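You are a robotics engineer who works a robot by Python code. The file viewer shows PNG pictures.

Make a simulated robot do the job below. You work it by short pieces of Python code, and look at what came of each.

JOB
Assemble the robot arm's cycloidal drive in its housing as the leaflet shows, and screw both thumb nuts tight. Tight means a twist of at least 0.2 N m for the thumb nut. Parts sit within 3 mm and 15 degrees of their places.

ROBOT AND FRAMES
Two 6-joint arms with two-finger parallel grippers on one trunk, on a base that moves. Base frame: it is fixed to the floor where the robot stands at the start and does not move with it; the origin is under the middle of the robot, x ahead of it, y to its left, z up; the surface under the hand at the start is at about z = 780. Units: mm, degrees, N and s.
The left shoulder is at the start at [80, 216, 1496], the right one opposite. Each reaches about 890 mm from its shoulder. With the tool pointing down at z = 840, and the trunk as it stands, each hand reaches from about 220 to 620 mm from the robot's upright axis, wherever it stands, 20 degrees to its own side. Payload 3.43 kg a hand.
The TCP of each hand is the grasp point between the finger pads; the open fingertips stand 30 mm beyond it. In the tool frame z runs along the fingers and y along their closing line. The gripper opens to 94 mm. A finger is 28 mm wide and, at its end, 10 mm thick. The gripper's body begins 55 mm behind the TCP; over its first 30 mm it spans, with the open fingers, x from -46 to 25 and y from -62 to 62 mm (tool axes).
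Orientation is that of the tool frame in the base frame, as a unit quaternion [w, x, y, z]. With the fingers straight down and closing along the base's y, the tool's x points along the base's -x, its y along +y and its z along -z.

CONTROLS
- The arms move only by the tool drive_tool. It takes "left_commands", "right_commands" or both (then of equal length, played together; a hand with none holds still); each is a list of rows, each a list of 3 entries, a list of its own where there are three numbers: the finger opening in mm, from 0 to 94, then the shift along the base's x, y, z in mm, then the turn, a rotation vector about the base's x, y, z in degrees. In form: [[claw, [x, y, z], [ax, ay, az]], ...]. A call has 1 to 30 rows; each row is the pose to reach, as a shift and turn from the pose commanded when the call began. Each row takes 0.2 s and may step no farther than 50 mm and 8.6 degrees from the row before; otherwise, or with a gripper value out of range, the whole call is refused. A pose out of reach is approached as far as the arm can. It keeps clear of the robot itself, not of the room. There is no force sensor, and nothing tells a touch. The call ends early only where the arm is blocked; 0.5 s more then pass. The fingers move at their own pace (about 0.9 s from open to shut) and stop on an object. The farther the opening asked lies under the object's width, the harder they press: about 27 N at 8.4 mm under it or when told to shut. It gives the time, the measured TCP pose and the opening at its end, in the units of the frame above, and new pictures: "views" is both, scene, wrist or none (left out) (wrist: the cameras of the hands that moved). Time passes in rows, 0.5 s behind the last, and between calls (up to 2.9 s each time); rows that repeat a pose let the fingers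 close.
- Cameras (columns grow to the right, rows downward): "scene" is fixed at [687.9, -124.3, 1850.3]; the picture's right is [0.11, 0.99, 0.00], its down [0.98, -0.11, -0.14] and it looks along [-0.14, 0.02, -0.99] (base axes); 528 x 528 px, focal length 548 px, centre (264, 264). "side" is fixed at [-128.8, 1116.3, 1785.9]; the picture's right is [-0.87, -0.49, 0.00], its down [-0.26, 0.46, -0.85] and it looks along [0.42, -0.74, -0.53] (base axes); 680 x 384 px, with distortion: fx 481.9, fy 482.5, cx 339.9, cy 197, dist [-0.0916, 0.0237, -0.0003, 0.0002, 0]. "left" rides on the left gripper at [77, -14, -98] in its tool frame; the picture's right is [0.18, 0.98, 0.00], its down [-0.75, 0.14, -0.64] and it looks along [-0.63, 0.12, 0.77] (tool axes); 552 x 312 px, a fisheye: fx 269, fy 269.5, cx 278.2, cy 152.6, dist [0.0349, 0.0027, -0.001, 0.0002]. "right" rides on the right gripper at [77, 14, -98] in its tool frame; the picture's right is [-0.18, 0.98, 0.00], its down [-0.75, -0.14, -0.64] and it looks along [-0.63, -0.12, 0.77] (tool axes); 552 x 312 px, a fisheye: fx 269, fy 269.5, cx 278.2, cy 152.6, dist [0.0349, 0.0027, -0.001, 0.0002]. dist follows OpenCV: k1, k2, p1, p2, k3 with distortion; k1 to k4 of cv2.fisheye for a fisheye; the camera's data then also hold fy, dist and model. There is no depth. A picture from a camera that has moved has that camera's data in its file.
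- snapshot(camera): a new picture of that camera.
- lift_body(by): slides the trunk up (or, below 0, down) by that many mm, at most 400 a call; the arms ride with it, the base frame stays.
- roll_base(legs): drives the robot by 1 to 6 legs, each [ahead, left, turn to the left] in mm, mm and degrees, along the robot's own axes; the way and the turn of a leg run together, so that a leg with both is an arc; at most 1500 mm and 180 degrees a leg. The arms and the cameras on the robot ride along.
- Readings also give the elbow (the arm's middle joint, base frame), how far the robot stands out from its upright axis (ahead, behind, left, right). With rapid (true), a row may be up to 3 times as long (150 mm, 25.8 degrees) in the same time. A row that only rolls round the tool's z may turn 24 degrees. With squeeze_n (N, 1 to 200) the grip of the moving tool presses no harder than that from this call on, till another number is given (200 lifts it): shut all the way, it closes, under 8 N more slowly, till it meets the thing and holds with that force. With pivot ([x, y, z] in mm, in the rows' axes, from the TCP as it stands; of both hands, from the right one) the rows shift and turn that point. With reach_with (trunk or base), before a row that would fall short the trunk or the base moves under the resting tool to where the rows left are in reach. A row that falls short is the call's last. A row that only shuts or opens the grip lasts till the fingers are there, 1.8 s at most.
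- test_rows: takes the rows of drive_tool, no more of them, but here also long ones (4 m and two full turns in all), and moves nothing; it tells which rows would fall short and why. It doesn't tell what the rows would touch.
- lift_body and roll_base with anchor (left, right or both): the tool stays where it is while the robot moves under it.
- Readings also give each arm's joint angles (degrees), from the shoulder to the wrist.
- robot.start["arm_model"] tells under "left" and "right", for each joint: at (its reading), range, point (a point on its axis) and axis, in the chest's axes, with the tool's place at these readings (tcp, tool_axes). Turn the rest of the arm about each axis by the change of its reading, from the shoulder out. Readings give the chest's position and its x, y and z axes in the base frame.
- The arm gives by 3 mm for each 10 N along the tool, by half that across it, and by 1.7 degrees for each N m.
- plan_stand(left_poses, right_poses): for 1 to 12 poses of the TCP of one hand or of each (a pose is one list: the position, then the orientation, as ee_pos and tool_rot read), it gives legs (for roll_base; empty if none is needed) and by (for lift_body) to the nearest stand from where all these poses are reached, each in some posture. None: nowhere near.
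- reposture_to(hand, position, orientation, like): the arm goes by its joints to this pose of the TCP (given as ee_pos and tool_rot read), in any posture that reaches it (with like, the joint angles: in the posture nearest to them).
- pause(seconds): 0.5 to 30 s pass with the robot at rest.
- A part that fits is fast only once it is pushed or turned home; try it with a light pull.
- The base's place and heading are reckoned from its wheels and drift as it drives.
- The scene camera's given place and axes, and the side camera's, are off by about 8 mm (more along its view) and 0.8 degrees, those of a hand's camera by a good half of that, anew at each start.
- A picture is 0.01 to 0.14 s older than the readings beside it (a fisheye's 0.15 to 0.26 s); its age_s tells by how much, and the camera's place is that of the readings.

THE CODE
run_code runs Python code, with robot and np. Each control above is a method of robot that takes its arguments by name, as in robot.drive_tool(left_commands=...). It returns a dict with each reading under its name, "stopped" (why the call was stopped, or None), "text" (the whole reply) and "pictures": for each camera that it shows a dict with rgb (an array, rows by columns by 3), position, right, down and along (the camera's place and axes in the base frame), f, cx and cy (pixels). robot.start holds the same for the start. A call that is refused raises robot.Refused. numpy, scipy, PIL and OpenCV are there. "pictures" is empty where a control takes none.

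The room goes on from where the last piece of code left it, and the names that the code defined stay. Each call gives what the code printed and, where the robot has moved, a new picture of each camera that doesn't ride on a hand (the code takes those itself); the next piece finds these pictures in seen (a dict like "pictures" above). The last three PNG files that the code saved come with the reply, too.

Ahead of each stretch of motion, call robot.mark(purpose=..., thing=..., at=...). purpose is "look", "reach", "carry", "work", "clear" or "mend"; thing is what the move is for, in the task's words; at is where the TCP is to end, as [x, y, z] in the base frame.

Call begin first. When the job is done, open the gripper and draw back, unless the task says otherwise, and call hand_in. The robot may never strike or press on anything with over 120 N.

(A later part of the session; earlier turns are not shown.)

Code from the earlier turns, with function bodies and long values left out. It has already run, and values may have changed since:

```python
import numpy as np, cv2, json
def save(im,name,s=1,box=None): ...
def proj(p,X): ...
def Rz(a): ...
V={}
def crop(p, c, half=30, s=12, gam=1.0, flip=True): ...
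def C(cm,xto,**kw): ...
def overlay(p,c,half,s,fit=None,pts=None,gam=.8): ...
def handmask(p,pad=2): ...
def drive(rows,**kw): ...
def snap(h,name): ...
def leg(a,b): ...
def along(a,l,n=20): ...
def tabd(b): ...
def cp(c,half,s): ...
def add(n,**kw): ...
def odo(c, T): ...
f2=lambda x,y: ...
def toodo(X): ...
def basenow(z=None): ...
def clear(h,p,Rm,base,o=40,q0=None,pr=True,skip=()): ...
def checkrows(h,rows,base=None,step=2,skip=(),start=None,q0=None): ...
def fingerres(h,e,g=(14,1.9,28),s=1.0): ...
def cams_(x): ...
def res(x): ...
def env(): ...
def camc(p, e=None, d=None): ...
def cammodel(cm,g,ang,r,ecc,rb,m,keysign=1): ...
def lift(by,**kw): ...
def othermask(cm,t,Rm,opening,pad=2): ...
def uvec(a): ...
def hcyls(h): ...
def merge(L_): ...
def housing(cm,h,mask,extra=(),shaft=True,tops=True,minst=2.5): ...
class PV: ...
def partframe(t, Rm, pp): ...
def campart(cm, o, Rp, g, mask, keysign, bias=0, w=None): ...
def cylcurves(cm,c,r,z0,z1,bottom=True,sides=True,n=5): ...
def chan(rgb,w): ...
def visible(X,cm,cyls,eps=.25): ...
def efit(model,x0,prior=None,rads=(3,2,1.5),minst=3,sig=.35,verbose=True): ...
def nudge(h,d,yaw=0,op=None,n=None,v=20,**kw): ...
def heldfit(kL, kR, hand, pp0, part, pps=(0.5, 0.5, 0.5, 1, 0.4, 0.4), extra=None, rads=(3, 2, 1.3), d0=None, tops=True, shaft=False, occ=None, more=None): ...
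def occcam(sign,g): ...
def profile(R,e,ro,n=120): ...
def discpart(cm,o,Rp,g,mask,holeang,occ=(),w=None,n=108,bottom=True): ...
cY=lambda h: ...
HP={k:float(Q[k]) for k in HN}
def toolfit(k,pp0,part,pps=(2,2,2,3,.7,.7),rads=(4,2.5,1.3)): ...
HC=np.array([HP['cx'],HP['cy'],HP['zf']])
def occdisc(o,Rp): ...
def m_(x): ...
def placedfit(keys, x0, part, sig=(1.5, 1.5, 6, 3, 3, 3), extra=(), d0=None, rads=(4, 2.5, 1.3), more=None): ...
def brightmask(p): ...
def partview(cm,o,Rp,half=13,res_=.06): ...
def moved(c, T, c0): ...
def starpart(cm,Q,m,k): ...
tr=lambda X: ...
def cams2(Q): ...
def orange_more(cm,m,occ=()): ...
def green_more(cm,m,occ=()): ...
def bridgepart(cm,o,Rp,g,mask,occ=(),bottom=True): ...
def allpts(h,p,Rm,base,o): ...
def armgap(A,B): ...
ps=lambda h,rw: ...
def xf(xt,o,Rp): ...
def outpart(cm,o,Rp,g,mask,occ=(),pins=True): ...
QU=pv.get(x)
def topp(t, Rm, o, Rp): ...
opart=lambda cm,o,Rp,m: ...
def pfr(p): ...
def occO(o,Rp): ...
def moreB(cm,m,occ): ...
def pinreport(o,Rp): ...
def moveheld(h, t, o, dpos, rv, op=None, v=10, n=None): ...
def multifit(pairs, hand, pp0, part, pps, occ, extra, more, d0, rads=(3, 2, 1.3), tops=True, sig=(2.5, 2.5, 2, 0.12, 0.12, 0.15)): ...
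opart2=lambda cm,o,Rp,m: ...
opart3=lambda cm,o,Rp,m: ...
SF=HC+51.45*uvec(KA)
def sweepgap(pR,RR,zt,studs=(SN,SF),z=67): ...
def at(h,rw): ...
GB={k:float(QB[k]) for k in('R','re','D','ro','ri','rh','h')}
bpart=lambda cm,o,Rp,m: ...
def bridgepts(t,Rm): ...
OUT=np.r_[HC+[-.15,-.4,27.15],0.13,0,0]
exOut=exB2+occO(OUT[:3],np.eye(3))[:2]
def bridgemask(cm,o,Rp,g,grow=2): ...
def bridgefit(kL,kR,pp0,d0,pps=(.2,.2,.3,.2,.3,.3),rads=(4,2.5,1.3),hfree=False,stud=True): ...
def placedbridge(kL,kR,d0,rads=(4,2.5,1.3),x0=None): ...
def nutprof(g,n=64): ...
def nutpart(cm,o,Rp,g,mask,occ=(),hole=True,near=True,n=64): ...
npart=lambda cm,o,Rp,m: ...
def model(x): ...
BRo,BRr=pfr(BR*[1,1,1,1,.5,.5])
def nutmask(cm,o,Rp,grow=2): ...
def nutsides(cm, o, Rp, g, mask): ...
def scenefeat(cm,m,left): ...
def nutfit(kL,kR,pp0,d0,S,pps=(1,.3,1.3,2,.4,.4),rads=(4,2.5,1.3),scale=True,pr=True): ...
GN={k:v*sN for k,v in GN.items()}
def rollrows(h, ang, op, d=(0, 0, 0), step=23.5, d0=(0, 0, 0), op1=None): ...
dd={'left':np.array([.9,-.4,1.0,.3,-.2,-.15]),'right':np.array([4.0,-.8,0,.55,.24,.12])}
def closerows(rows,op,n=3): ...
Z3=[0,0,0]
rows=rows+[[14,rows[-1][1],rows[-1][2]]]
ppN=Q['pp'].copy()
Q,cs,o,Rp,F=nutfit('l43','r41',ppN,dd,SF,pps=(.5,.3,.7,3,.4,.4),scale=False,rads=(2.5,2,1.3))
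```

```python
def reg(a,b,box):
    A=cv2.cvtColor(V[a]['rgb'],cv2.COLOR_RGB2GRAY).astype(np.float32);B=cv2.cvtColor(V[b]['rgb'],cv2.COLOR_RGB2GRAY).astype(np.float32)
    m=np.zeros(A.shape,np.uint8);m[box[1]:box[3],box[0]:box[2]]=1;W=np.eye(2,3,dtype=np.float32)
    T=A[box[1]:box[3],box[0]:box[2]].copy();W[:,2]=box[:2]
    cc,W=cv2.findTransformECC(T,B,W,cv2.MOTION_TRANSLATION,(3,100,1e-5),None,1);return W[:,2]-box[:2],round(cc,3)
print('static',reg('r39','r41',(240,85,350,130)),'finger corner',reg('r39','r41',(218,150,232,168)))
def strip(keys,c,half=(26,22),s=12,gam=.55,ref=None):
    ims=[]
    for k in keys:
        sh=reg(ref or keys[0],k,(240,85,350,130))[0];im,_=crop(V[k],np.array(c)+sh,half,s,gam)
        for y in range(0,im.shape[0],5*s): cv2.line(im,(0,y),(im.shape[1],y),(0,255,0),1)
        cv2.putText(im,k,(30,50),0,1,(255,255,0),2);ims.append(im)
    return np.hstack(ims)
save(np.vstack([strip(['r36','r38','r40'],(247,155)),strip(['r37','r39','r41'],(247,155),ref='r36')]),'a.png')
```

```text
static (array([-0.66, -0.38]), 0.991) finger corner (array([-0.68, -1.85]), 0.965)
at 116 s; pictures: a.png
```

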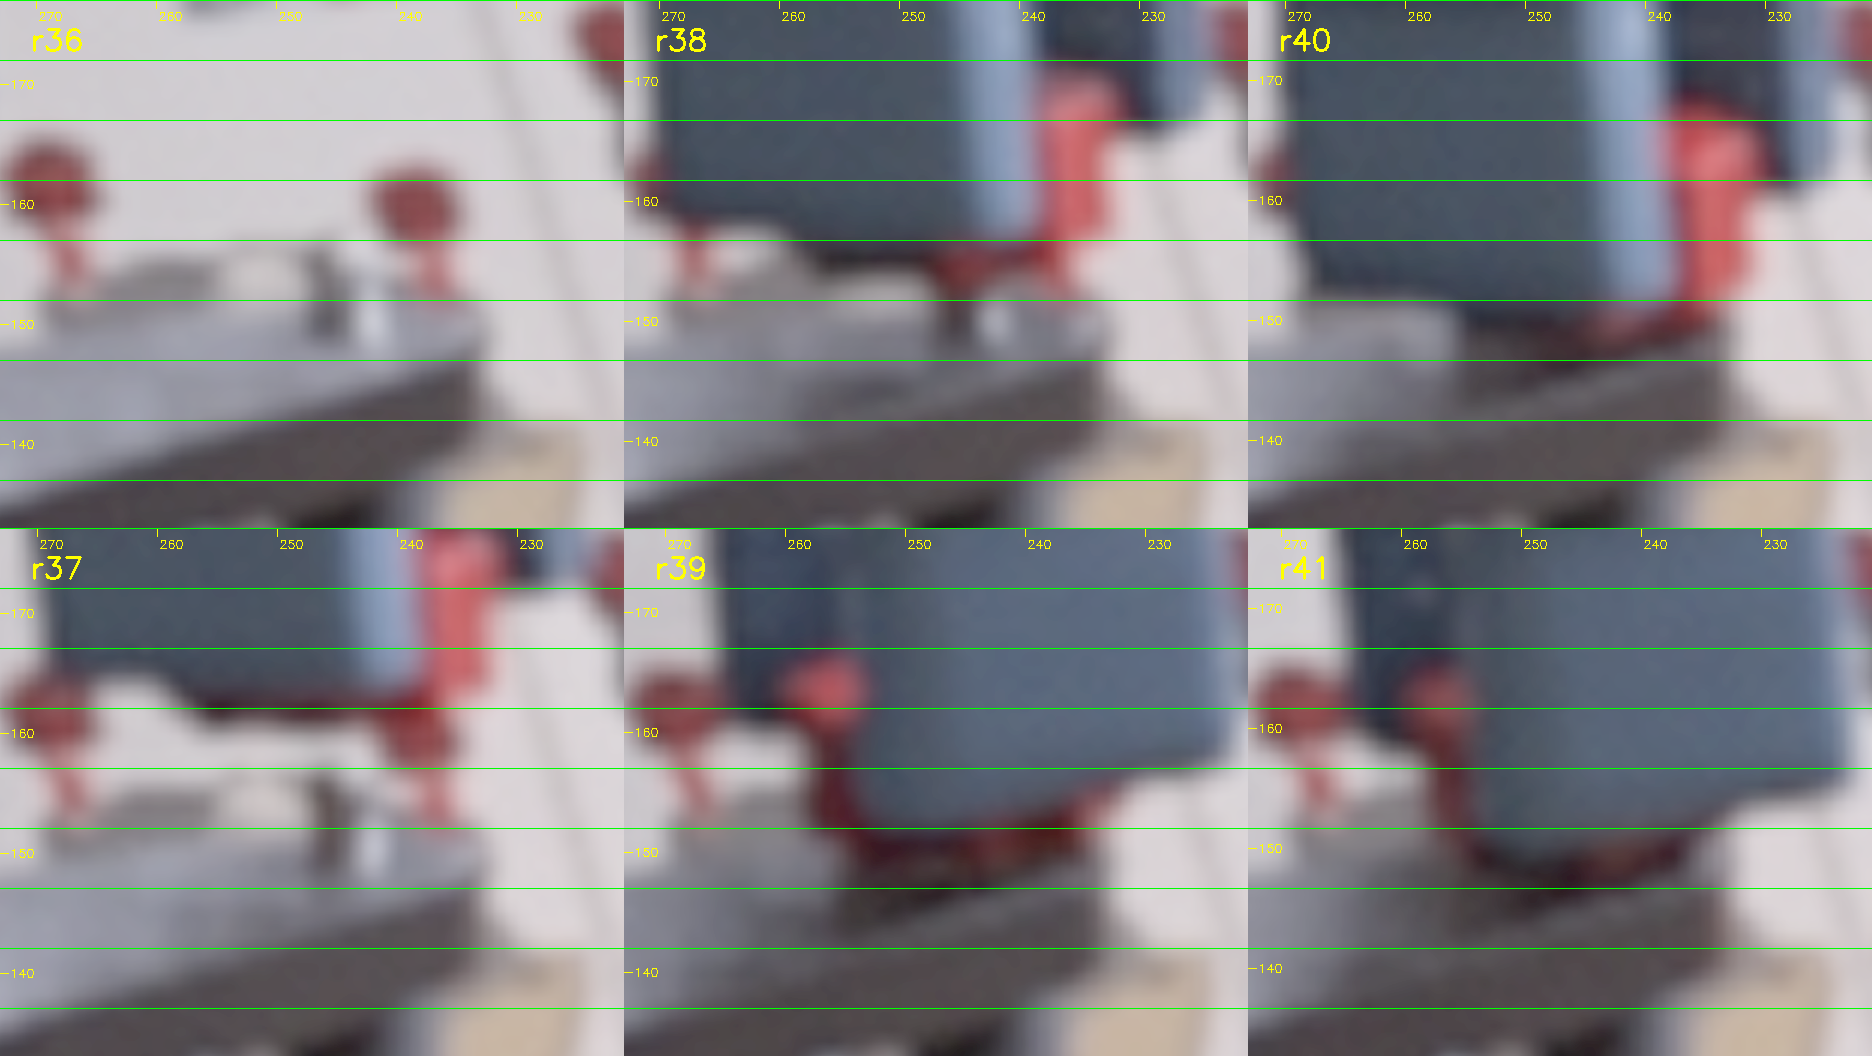

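```python
drive({'left':rollrows('left',-180,14,d=(0,0,-.7))});snap('left','l44');snap('right','r42')
print('static',reg('r39','r42',(240,85,350,130)),'finger corner',reg('r39','r42',(218,150,232,168)))
pp,c2,F=toolfit('l44',ppN,npart,pps=(.5,.5,.7,8,.4,.4),rads=(3,2,1.3))
save(strip(['r39','r41','r42'],(247,155),ref='r36'),'a.png')
save(np.hstack([crop(V[k],(280,108),(45,45),10,.6)[0] for k in('l41','l44')]),'b.png')
```

```text
left [ 569.1 -108.9  919.6] yaw 82.87 z-axis [-0.16  0.01] open 23.7 J [-27.6, 37.5, 0.0, 50.2, 0.1, -87.6, -159.6] t 118.4
  read-cmd [0.44 0.19 3.51] [ 0.21 -0.04 -0.13]
static (array([-0.63, -0.35]), 0.989) finger corner (array([-0.46, -2.27]), 0.942)
n 52 med|r| 0.16 px >1px 0.02
in tool [ 0.48 -0.47 21.05 22.41 -0.02 -0.17] sd [0.19 0.07 0.3  0.54 0.37 0.37]
at 118 s; pictures: scene, side, a.png, b.png
```

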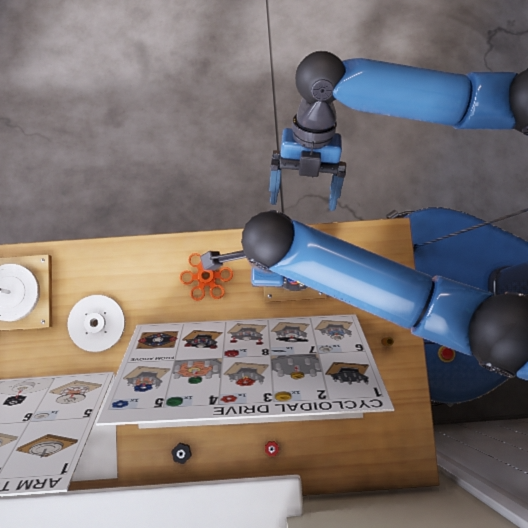

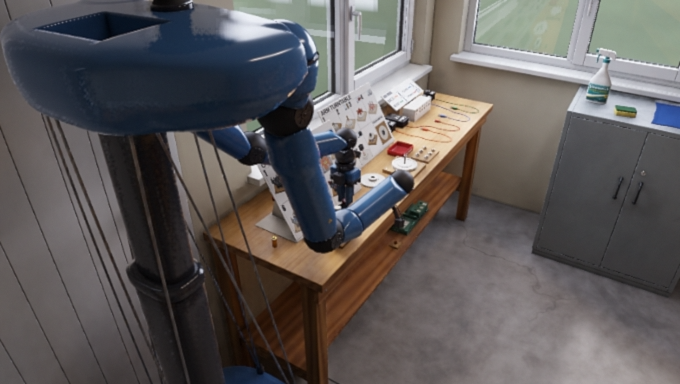

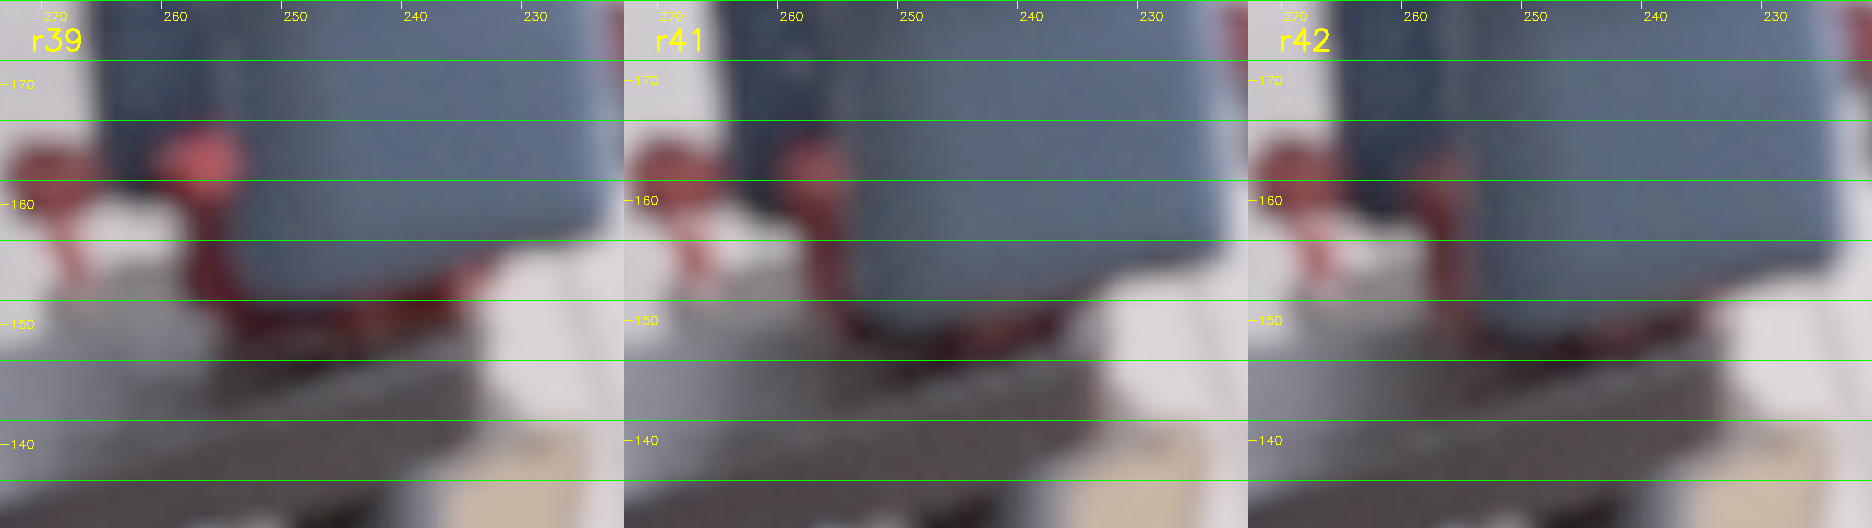

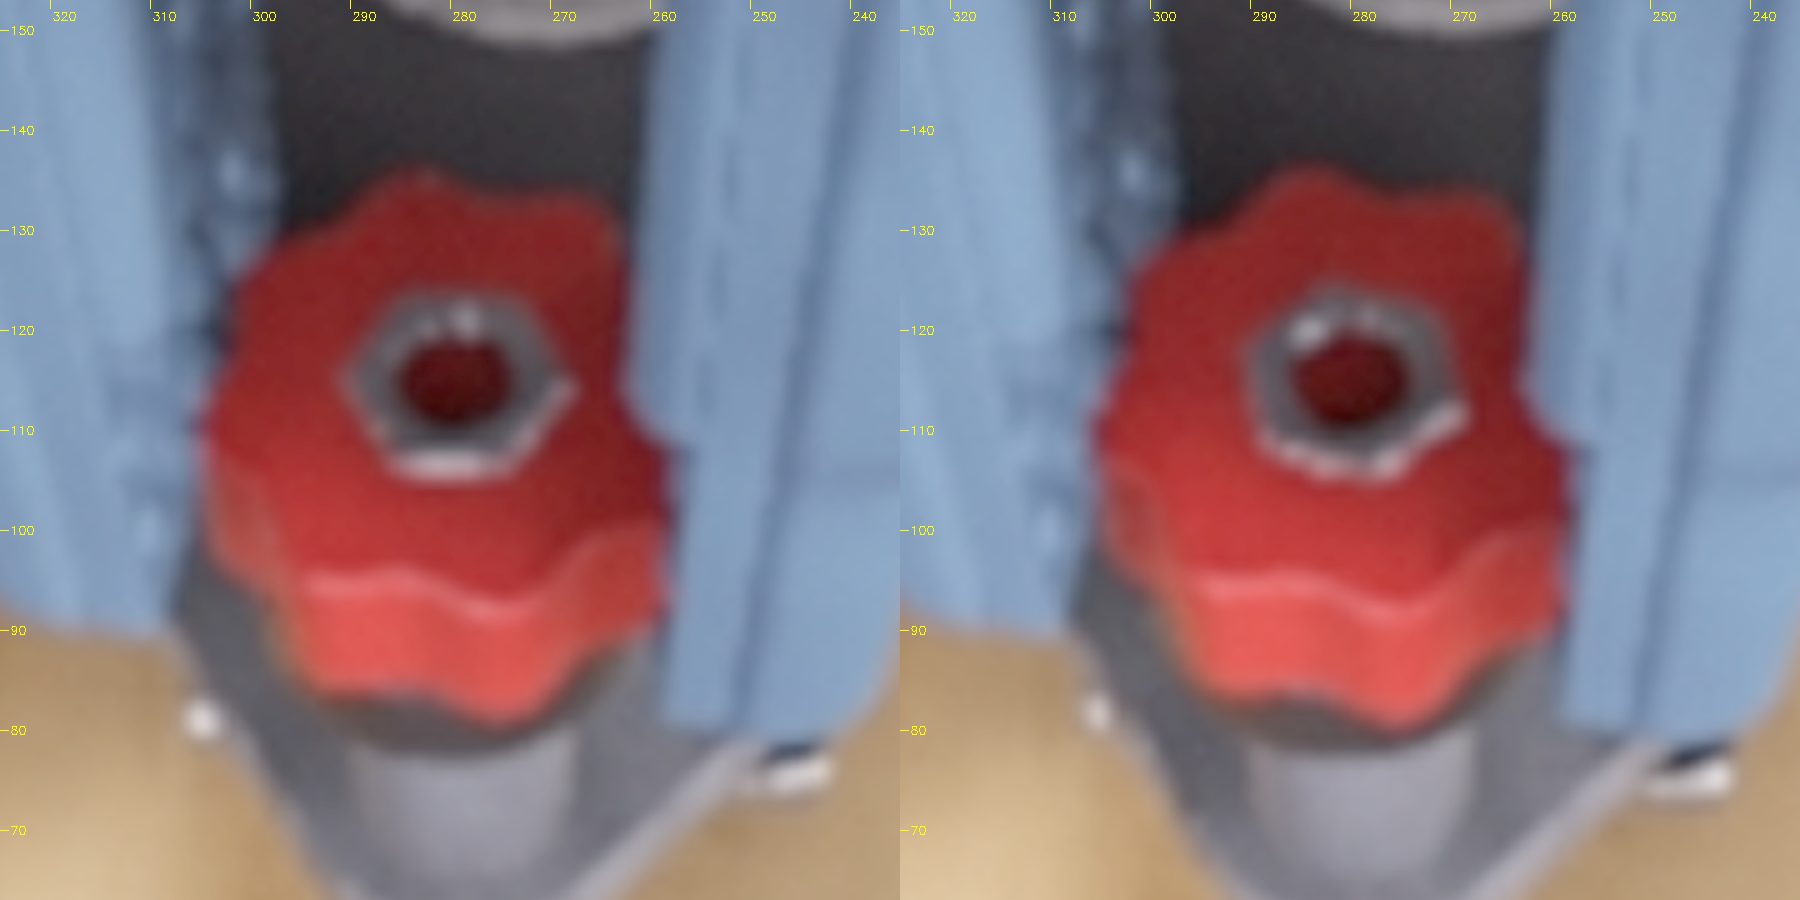

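```python
for nm,b in(('nut low',(266,84,296,102)),('nut top',(264,127,296,140)),('post',(258,54,298,77)),('hub',(262,148,292,198))):
    print(nm,reg('l41','l44',b))
def nutz(kL,kR,S,z0,spin0,d0,pr=False,rads=(2.5,2,1.3)):
    # nut on the stud's axis: fit its height and spin, and both cameras
    pv=PV();pv.add('z',z0,2);pv.add('a',spin0,8);pv.add('xy',[0,0.],.15);pv.add('left',d0['left'],(2.5,2.5,2.5,.15,.15,.2));pv.add('right',d0['right'],(1,1,1,.1,.1,.1))
    ks={'left':kL,'right':kR};x=np.array(pv.x)
    def cams(Q): return {h:camc(V[k],None,Q[h]) for h,k in ks.items()}
    def fr(Q): return S+np.r_[Q['xy'],Q['z']],Rz(Q['a'])
    for rr in((rads[0],),rads[1:]):
        Q=pv.get(x);c0=cams(Q);o,Rp=fr(Q)
        m={'left':handmask(V[kL],0),'right':othermask(c0['right'],c0['left']['t'],c0['left']['Rt'],V[kL]['open'],0)|V[kR]['mask']}
        ms={h:scenefeat(c0[h],m[h]|nutmask(c0[h],o,Rp),h=='left') for h in m}
        def model(x):
            Q=pv.get(x);cs=cams(Q);o,Rp=fr(Q);out=[]
            for h,cm in cs.items():
                out+=housing(cm,HP,ms[h][1],exOut,tops=h=='left',shaft=False)+moreB(cm,ms[h][1],exOut[1:])+bridgepart(cm,BRo,BRr,GB,ms[h][0],occ=exOut[2:])[:3 if h=='left' else 2]
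                out.append(C(cm,merge(cylcurves(cm,OUT[:3],QU['rh'],HC[2]+39,HC[2]+48,bottom=False,n=6)),mask=ms[h][0]))
            return out+nutpart(cs['left'],o,Rp,GN,m['left'])
        x,sd_,F=efit(model,x,pv.prior,rads=rr,verbose=False)
    Q=pv.get(x);cs=cams(Q);print(kL,'bottom %.2f +-%.2f'%(Q['z']-GN['h'],sd_[0]),'spin %.1f'%Q['a'],'xy',Q['xy'],'tcp rel',cs['left']['t']-S,'tcp-cmd',cs['left']['t']-V[kL]['cmd'][0]);return Q,cs,F
for kL,kR,z0,a0,dz in(('l41','r39',51.5,105.3,1),('l42','r40',51.5,60.3,1.6),('l43','r41',51.2,-74.7,1),('l44','r42',50.8,105.3,1)):
    dd['left']=np.array([.7,-1,dz,.3,-.2,-.15]);nutz(kL,kR,SF,z0,a0,dd)
```

```text
nut low (array([ 0.39, -0.13]), 0.992)
nut top (array([0.71, 0.15]), 0.975)
post (array([ 0.27, -0.09]), 0.991)
hub (array([-0.7 ,  1.63]), 0.996)
l41 bottom 38.33 +-0.27 spin 104.9 xy [ 0.08 -0.04] tcp rel [-0.4  -0.7  73.54] tcp-cmd [ 0.71 -1.69  1.14]
l42 bottom 38.99 +-0.27 spin 60.5 xy [ 0.04 -0.15] tcp rel [-0.19  0.52 72.22] tcp-cmd [ 0.92 -0.47  1.92]
l43 bottom 40.04 +-0.25 spin -74.3 xy [-0.3  -0.11] tcp rel [ 0.08 -0.92 72.46] tcp-cmd [ 1.18 -1.92  3.46]
l44 bottom 37.42 +-0.27 spin 105.1 xy [ 0.02 -0.05] tcp rel [-0.41  0.09 71.22] tcp-cmd [ 0.7  -0.9   2.92]
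at 118 s; pictures: none, as the robot has not moved
```

```python
def regrip(ang=315,d=(0,0,0),**kw):
    rows=[[34,Z3,Z3]]+rollrows('left',ang,34,d=d);rows=rows+[[10,rows[-1][1],rows[-1][2]]]
    return drive({'left':rows},**kw)
def hexang(k,pp):
    # angle of the hex insert in the tool frame, from the 6th harmonic of "metal" round the bore
    cm=camc(V[k]);o,Rp=partframe(cm['t'],cm['Rt'],np.r_[pp[:3],0,0,0]);th=np.arange(0,360,5.);v=0
    for r in(5.2,5.6,6.):
        uv=proj(cm,np.array([o+Rp@uvec(a)*r for a in th])).astype(np.float32);px=cv2.remap(cm['rgb'].astype(np.float32),uv[:,:1],uv[:,1:],cv2.INTER_CUBIC)[:,0];v=v+px[:,1]/px[:,0]
    return np.degrees(np.angle(np.sum((v-v.mean())*np.exp(6j*np.radians(th)))))/6%60
print([round(hexang(k,np.array([.3,-.55,21.2])),1) for k in('l40','l41','l42','l43','l44')])
regrip();snap('left','l45')
drive({'left':rollrows('left',-315,10,d=(0,0,-.8))});snap('left','l46');snap('right','r43')
print([round(hexang(k,np.array([.3,-.55,21.2])),1) for k in('l45','l46')])
print('static',reg('r42','r43',(240,85,350,130)),'finger corner',reg('r42','r43',(218,148,232,166)))
dd['left']=np.array([.7,-1,1,.3,-.2,-.15]);nutz('l46','r43',SF,49.2,105.3,dd)
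save(strip(['r39','r42','r43'],(247,155),ref='r36'),'a.png')
save(np.hstack([crop(V[k],(280,108),(45,45),10,.6)[0] for k in('l44','l46')]),'b.png')
```

```text
[np.float64(36.6), np.float64(38.0), np.float64(22.4), np.float64(21.2), np.float64(22.3)]
left [ 567.8 -109.8  917.8] yaw 37.92 z-axis [-0.03 -0.25] open 23.7 J [-27.7, 37.3, 0.0, 50.2, -0.2, -87.2, 155.7] t 123.1
  read-cmd [-0.86 -0.71  1.71] [-0.05 -0.17 -0.08]
left [ 568.7 -109.6  916.5] yaw 82.78 z-axis [-0.26 -0.23] open 23.7 J [-27.5, 37.4, 0.0, 50.0, 0.2, -87.1, -159.6] t 126.5
  read-cmd [ 0.04 -0.51  1.21] [-0.03  0.06 -0.22]
[np.float64(7.6), np.float64(7.0)]
static (array([0.6 , 0.35]), 0.99) finger corner (array([-0.09, -1.65]), 0.966)
l46 bottom 36.76 +-0.26 spin 105.5 xy [ 0.02 -0.05] tcp rel [-0.32  0.12 68.58] tcp-cmd [ 0.79 -0.88  1.08]
at 126 s; pictures: scene, side, a.png, b.png
```

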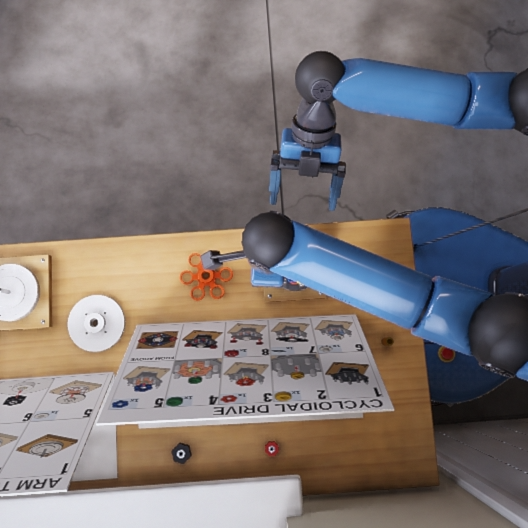

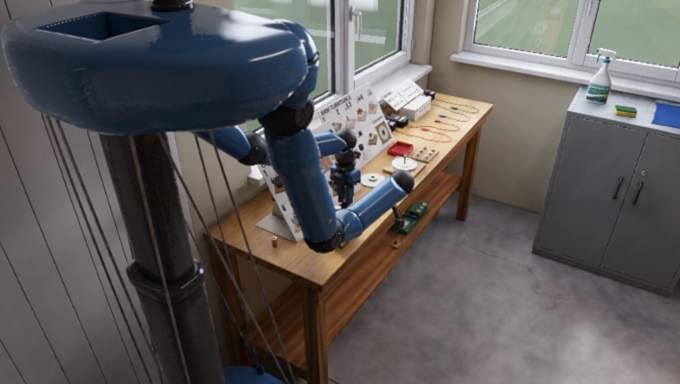

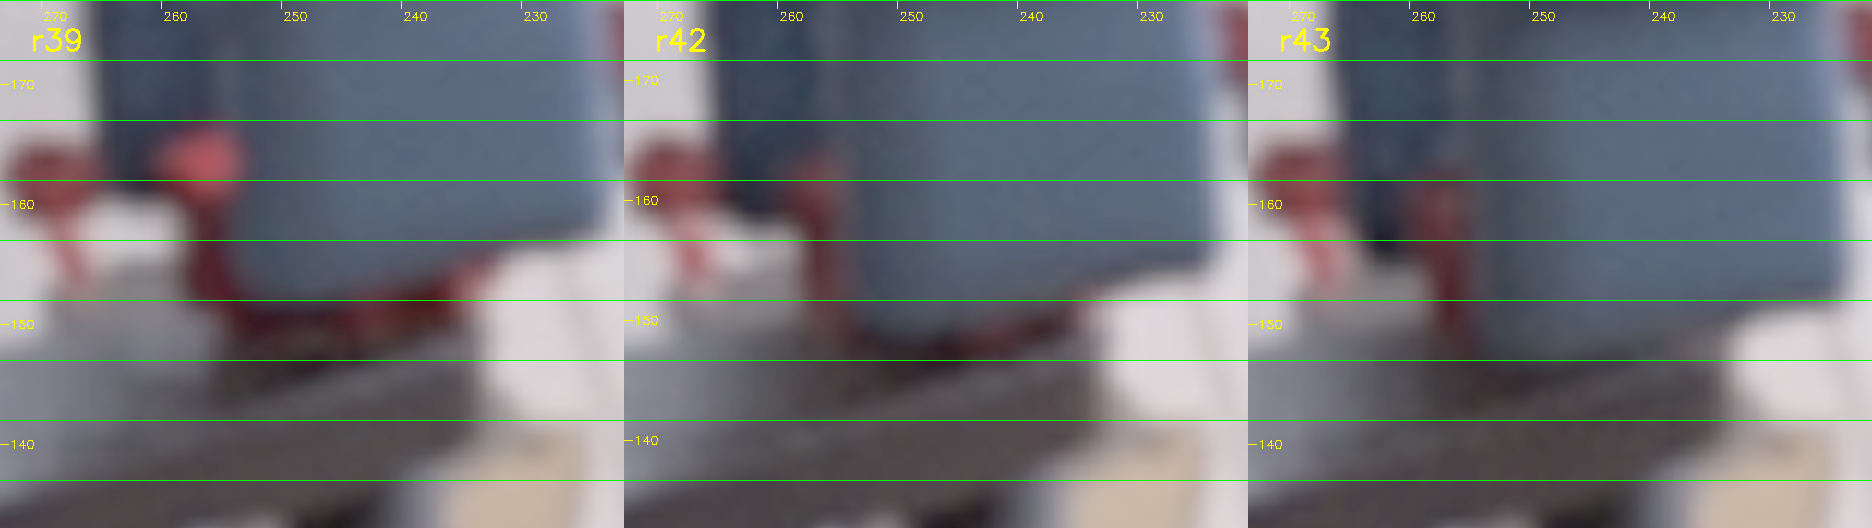

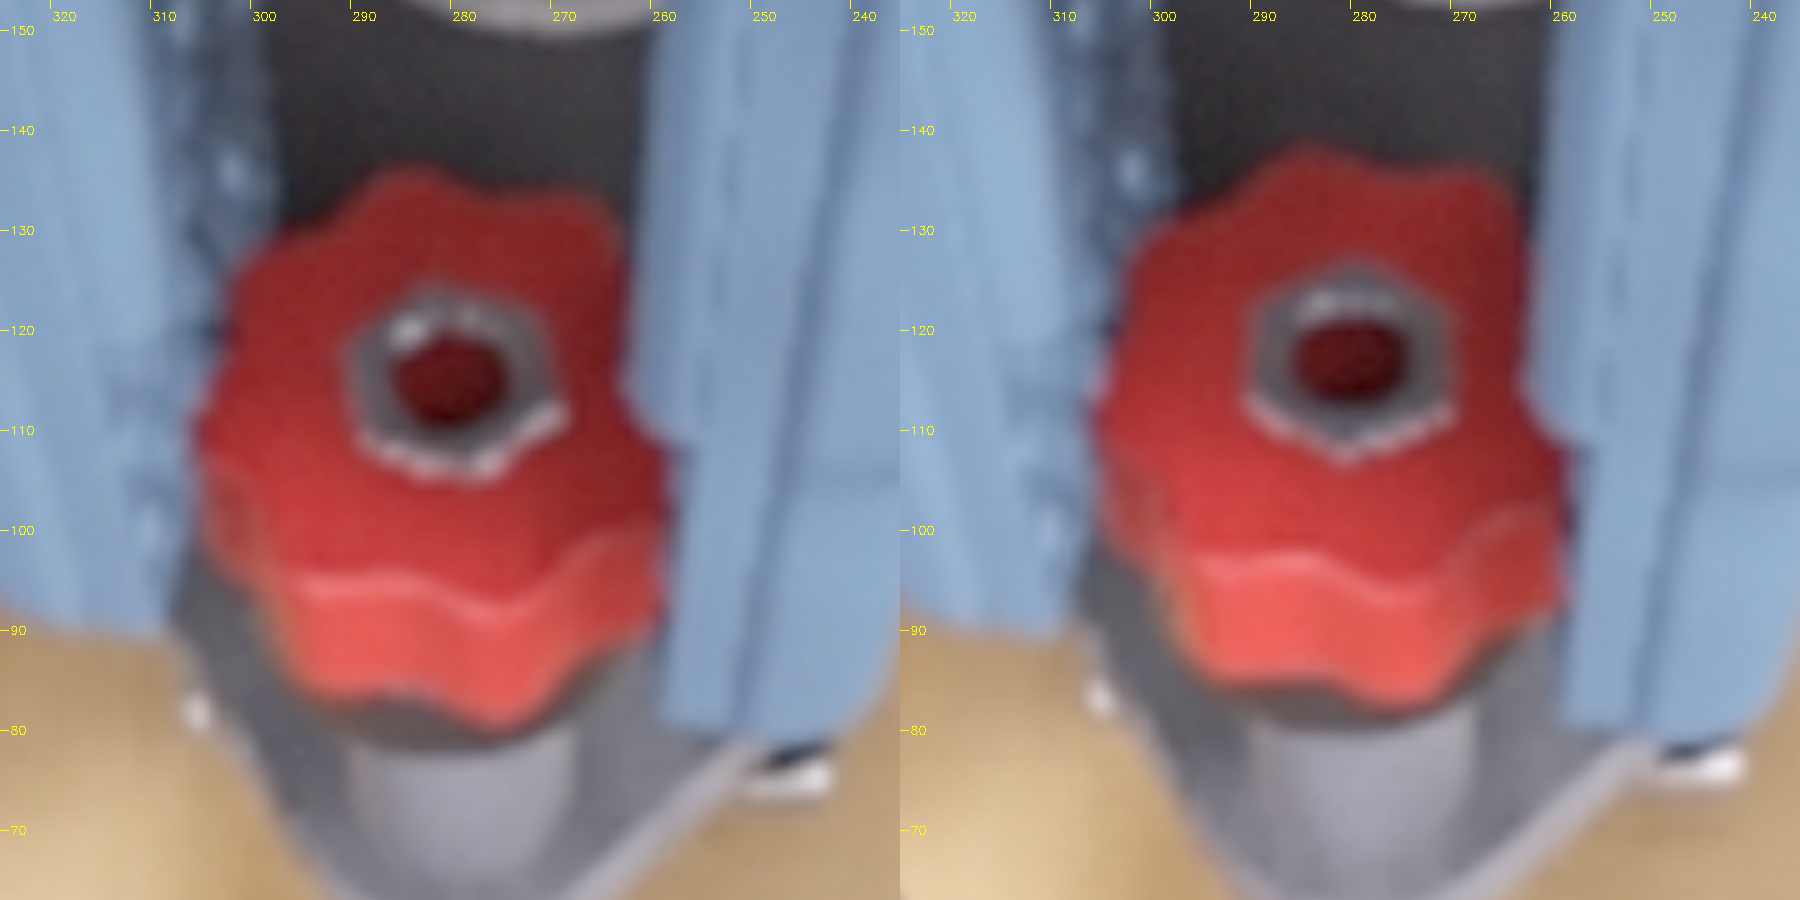

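```python
regrip(d=(0,0,1.3),squeeze_n=20);snap('left','l47')
drive({'left':rollrows('left',-315,10,d=(0,0,-.8))});snap('left','l48');snap('right','r44')
print([round(hexang(k,np.array([.3,-.55,21.2])),1) for k in('l47','l48')])
dd['left']=np.array([.7,-1,1,.3,-.2,-.15]);nutz('l48','r44',SF,48.4,105.3,dd)
save(strip(['r42','r43','r44'],(247,155),ref='r36'),'a.png')
save(np.hstack([crop(V[k],(280,108),(45,45),10,.6)[0] for k in('l47','l48')]),'b.png')
```

```text
left [ 568.4 -109.9  917.7] yaw 38.43 z-axis [-0.14 -0.29] open 23.9 J [-27.7, 37.2, 0.0, 50.5, -0.1, -87.3, 156.1] t 131.9
  read-cmd [-0.26 -0.81  1.11] [-0.09 -0.06  0.43]
left [ 567.1 -110.5  917.7] yaw 82.94 z-axis [-0.25 -0.07] open 23.9 J [-27.6, 37.4, 0.0, 50.1, 0.2, -87.3, -159.4] t 135.3
  read-cmd [-1.56 -1.41  1.91] [ 0.13  0.05 -0.06]
[np.float64(53.8), np.float64(52.6)]
l48 bottom 35.69 +-0.26 spin 104.7 xy [-0.04 -0.04] tcp rel [-0.4   0.21 69.04] tcp-cmd [ 0.71 -0.79  1.04]
at 135 s; pictures: scene, side, a.png, b.png
```

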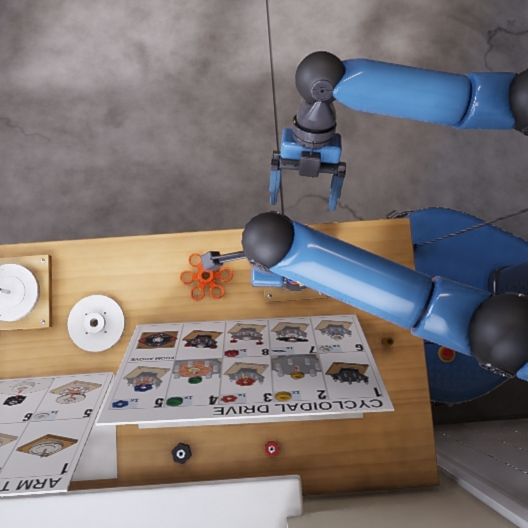

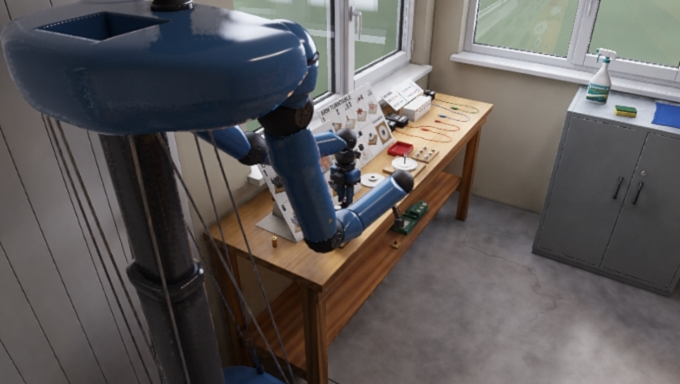

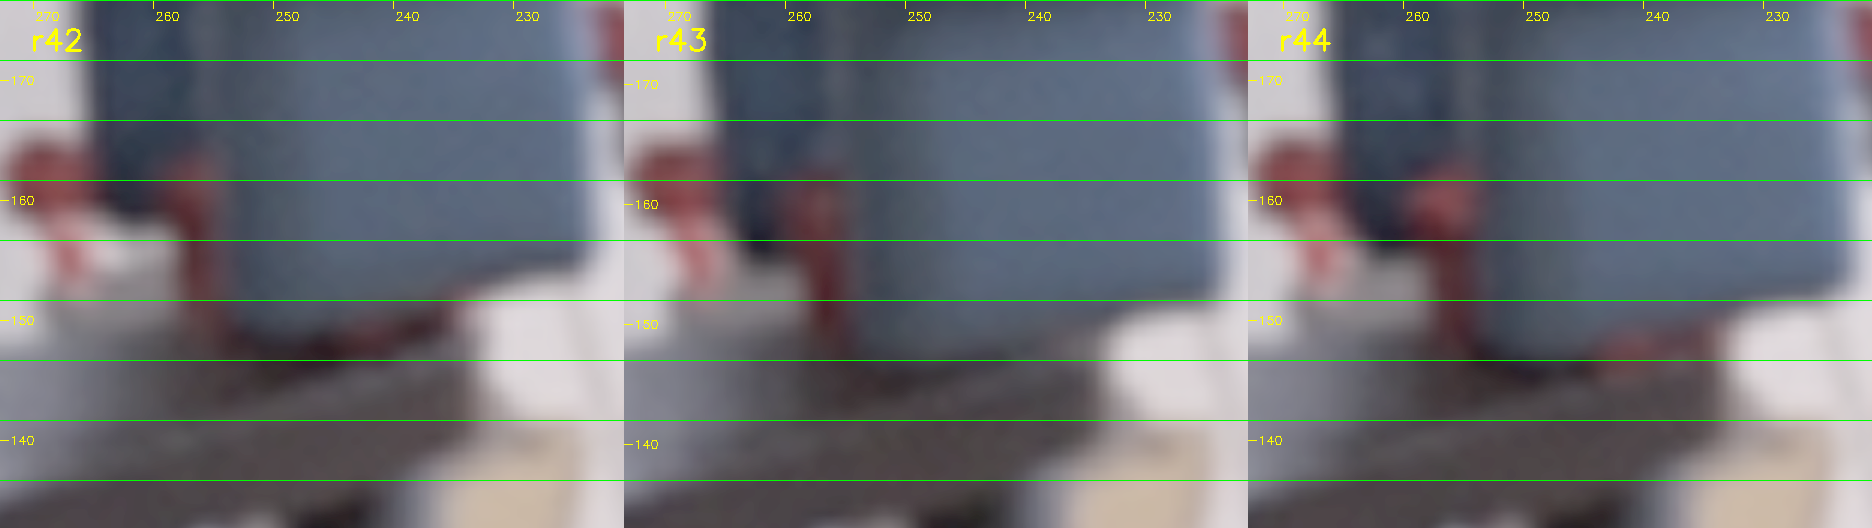

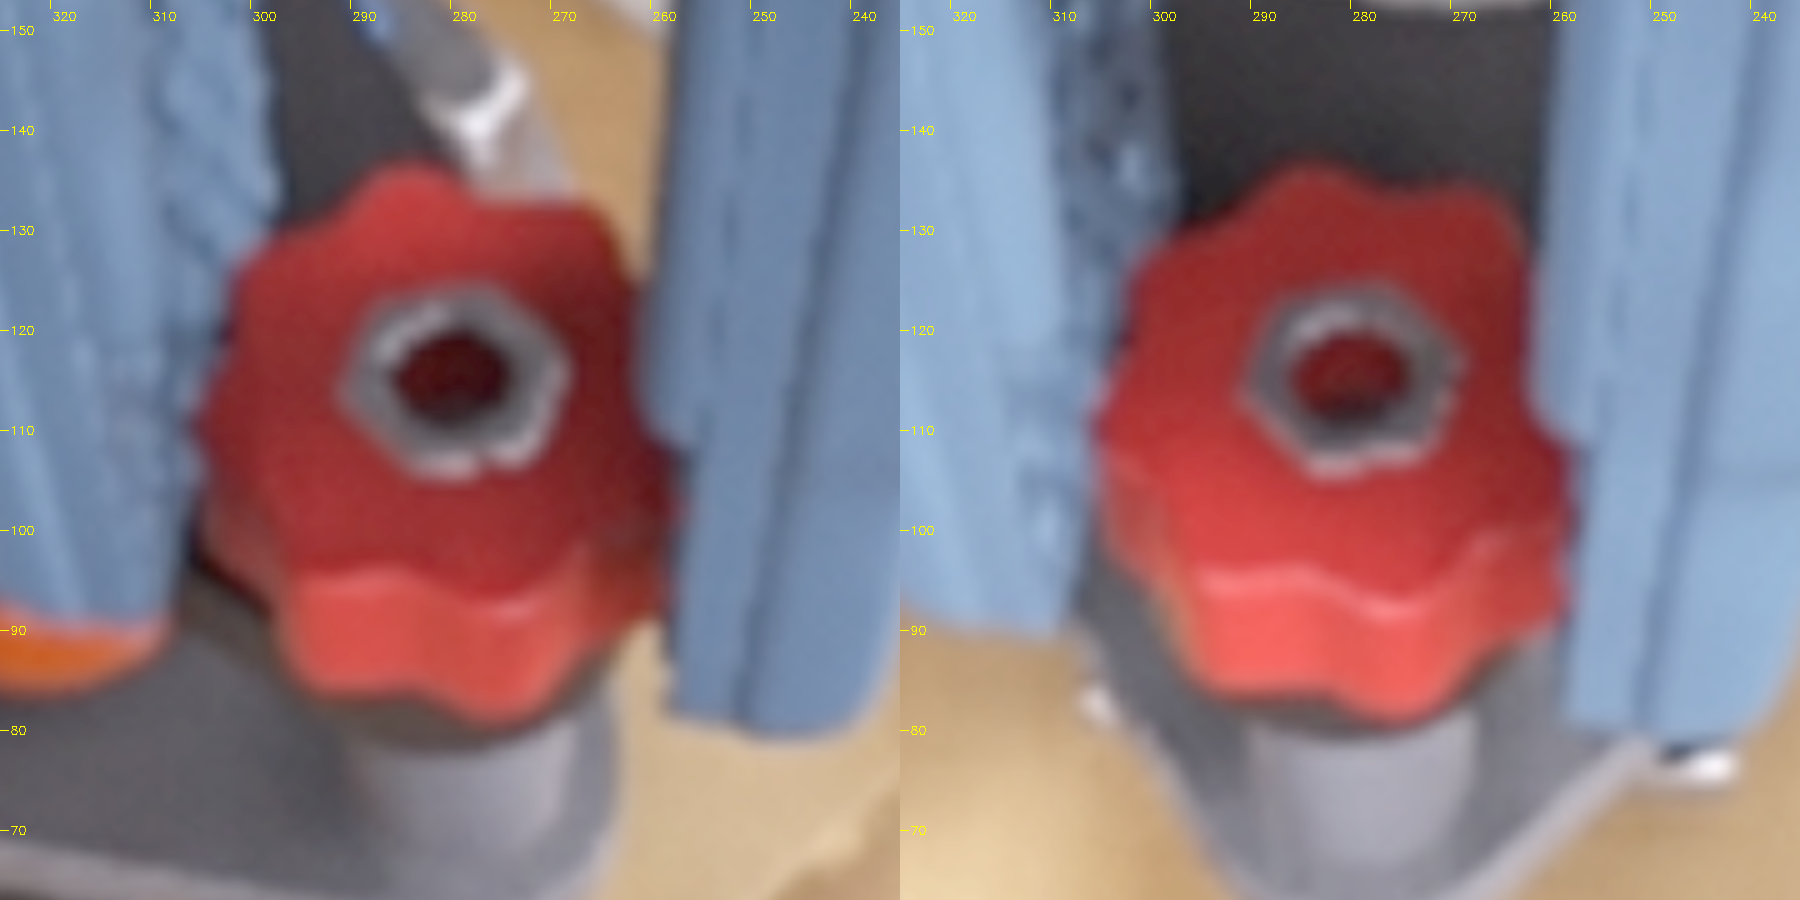

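```python
def lobeang(k,pp):
    best=None
    cm=camc(V[k]);m=handmask(V[k],0)
    for a in(0,15,30):
        pv=PV();pv.add('pp',np.r_[pp[:3],a+7.4,0,0],(.6,.5,.8,15,.2,.2))
        x,sd_,F=efit(lambda x:npart(cm,*partframe(cm['t'],cm['Rt'],x),m),pv.x,pv.prior,rads=(2.5,2,1.3),verbose=False)
        rr=np.concatenate([np.where(ok,np.minimum(np.abs(np.sum((proj(c['cam'],c['X'])-q)*n,1)),1),np.nan) for c,(q,n,ok) in zip(*F)]);sc=np.nansum(1-rr)
        if best is None or sc>best[0]: best=(sc,x)
    return best[1]
NL=[48]
def lsnap():
    NL[0]+=1;k='l%d'%NL[0];snap('left',k);return k
def state(k):
    pp=lobeang(k,np.array([.3,-.55,21.]));hx=hexang(k,pp);print('  ',k,'nut in tool',pp[:3],'lobe %.1f hex %.1f'%(pp[3]%45,hx),'open',V[k]['open']);return pp[3]%45,hx
wrap=lambda a,m:(a+m/2)%m-m/2
regrip(d=(0,0,.2));k0=lsnap();s0=state(k0);turned=0
for i in range(4):
    drive({'left':rollrows('left',-79,10,d=(0,0,-.15),step=20)});turned+=79;k=lsnap();s=state(k)
    if abs(wrap(s[0]-s0[0],45))>3 or abs(wrap(s[1]-s0[1],60))>5 or V[k]['open']>V[k0]['open']+.45: print('slip after',turned);break
snap('right','r45')
save(np.hstack([crop(V[j],(280,108),(45,45),10,.6)[0] for j in(k0,k)]),'b.png')
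save(strip(['r43','r44','r45'],(247,155),ref='r36'),'a.png')
```

```text
left [ 567.  -110.7  917.9] yaw 37.92 z-axis [ 0.   -0.36] open 24.0 J [-27.7, 37.3, 0.0, 50.2, -0.1, -87.3, 155.8] t 140.2
  read-cmd [-1.66 -1.61  1.91] [-0.16 -0.2  -0.08]
   l49 nut in tool [ 0.28 -0.65 20.4 ] lobe 22.3 hex 37.5 open 24.0
left [ 567.1 -110.7  917.7] yaw -40.96 z-axis [-0.36  0.01] open 23.9 J [-27.5, 37.4, 0.0, 50.0, 0.2, -87.2, 76.6] t 141.6
  read-cmd [-1.56 -1.61  1.86] [0.21 0.16 0.03]
   l50 nut in tool [ 0.13 -0.63 20.29] lobe 23.9 hex 37.9 open 23.9
left [ 567.2 -110.7  917.5] yaw -119.90 z-axis [-0.35 -0.07] open 23.9 J [-27.5, 37.5, 0.0, 49.9, 0.3, -87.1, -2.3] t 142.9
  read-cmd [-1.46 -1.61  1.81] [0.13 0.16 0.1 ]
   l51 nut in tool [-0.34 -0.42 21.02] lobe 22.0 hex 38.1 open 23.9
left [ 567.1 -110.7  917.3] yaw 161.36 z-axis [-0.15 -0.21] open 24.2 J [-27.6, 37.4, 0.0, 50.0, 0.0, -87.1, -80.9] t 144.2
  read-cmd [-1.56 -1.61  1.76] [-0.01 -0.05  0.36]
   l52 nut in tool [ 0.26 -0.53 20.14] lobe 25.1 hex 40.3 open 24.2
left [ 567.1 -110.   917.7] yaw 81.89 z-axis [0.09 0.08] open 25.4 J [-27.7, 37.7, 0.0, 49.5, -0.1, -87.2, -160.4] t 145.8
  read-cmd [-1.56 -0.91  2.31] [ 0.28 -0.29 -0.11]
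   l53 nut in tool [ 0.76 -0.57 21.48] lobe 12.9 hex 59.8 open 25.4
slip after 316
at 146 s; pictures: scene, side, b.png, a.png
```

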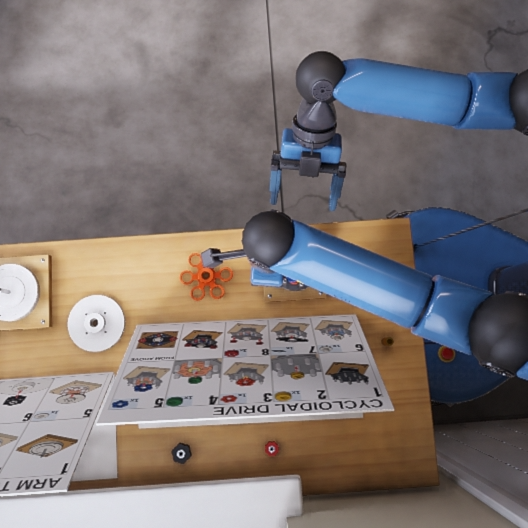

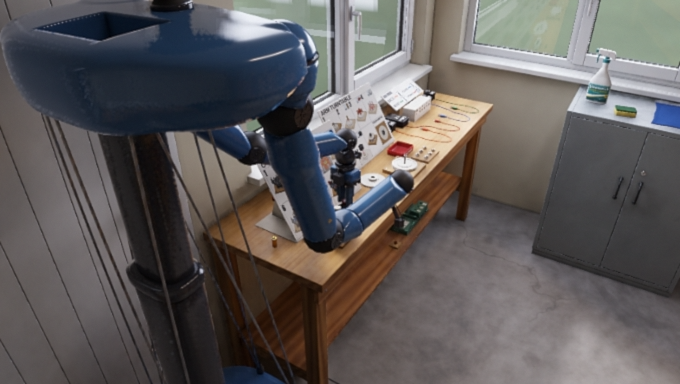

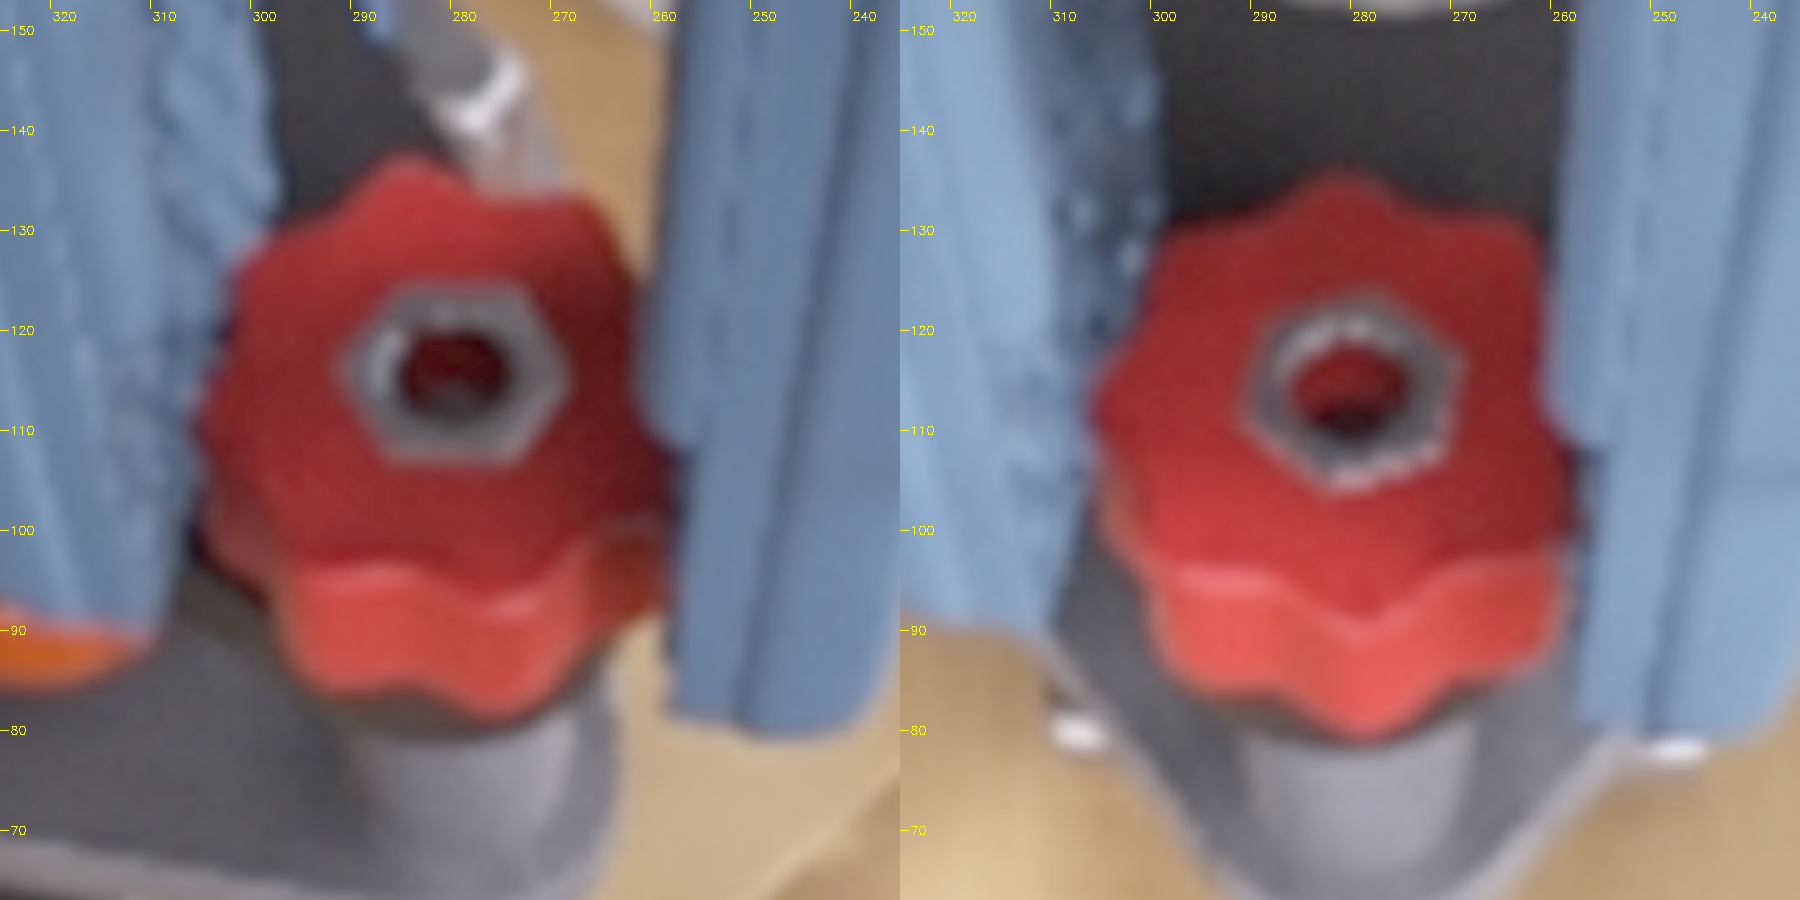

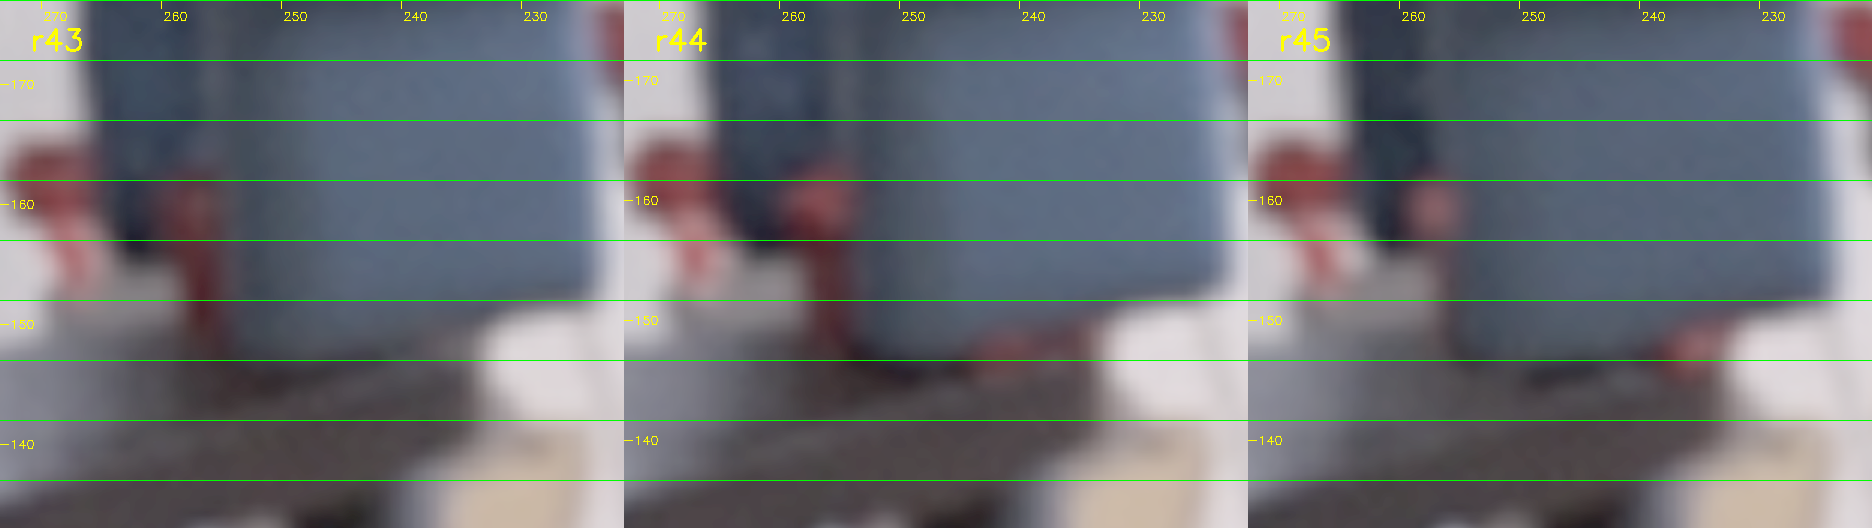

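```python
rows=[[32,Z3,Z3]]+rollrows('left',34.3,32,step=18);rows+=[[10,rows[-1][1],rows[-1][2]]]
r=drive({'left':rows},squeeze_n=200);k0=lsnap();s0=state(k0);J0=r['left_joint angles'][6]
r=drive({'left':rollrows('left',-7,10,step=4)});k=lsnap();s=state(k);print('J7 moved',r['left_joint angles'][6]-J0)
def camyaw(k):
    dd['left']=np.array([.7,-1,1,0,0,0]);cm=camc(V[k]);yw=np.degrees(np.arctan2(-cm['Rt'][1,0],-cm['Rt'][0,0]));return yw
save(np.hstack([crop(V[j],(280,108),(45,45),10,.6)[0] for j in(k0,k)]),'b.png')
```

```text
left [ 566.9 -109.2  918.4] yaw 116.56 z-axis [-0.06 -0.1 ] open 23.8 J [-27.6, 37.5, 0.0, 49.8, 0.1, -87.3, -125.8] t 148.0
  read-cmd [-1.76 -0.11  3.01] [ 0.1  -0.14  0.26]
   l54 nut in tool [ 1.41 -0.46 21.59] lobe 24.6 hex 24.9 open 23.8
left [ 567.  -109.1  918.4] yaw 110.11 z-axis [ 0. -0.] open 23.8 J [-27.6, 37.6, 0.0, 49.7, 0.1, -87.3, -132.1] t 148.7
  read-cmd [-1.66 -0.01  3.01] [ 0.2  -0.2   0.81]
   l55 nut in tool [ 1.46 -0.42 21.46] lobe 25.3 hex 25.2 open 23.8
J7 moved -6.299999999999997
at 149 s; pictures: scene, side, b.png
```

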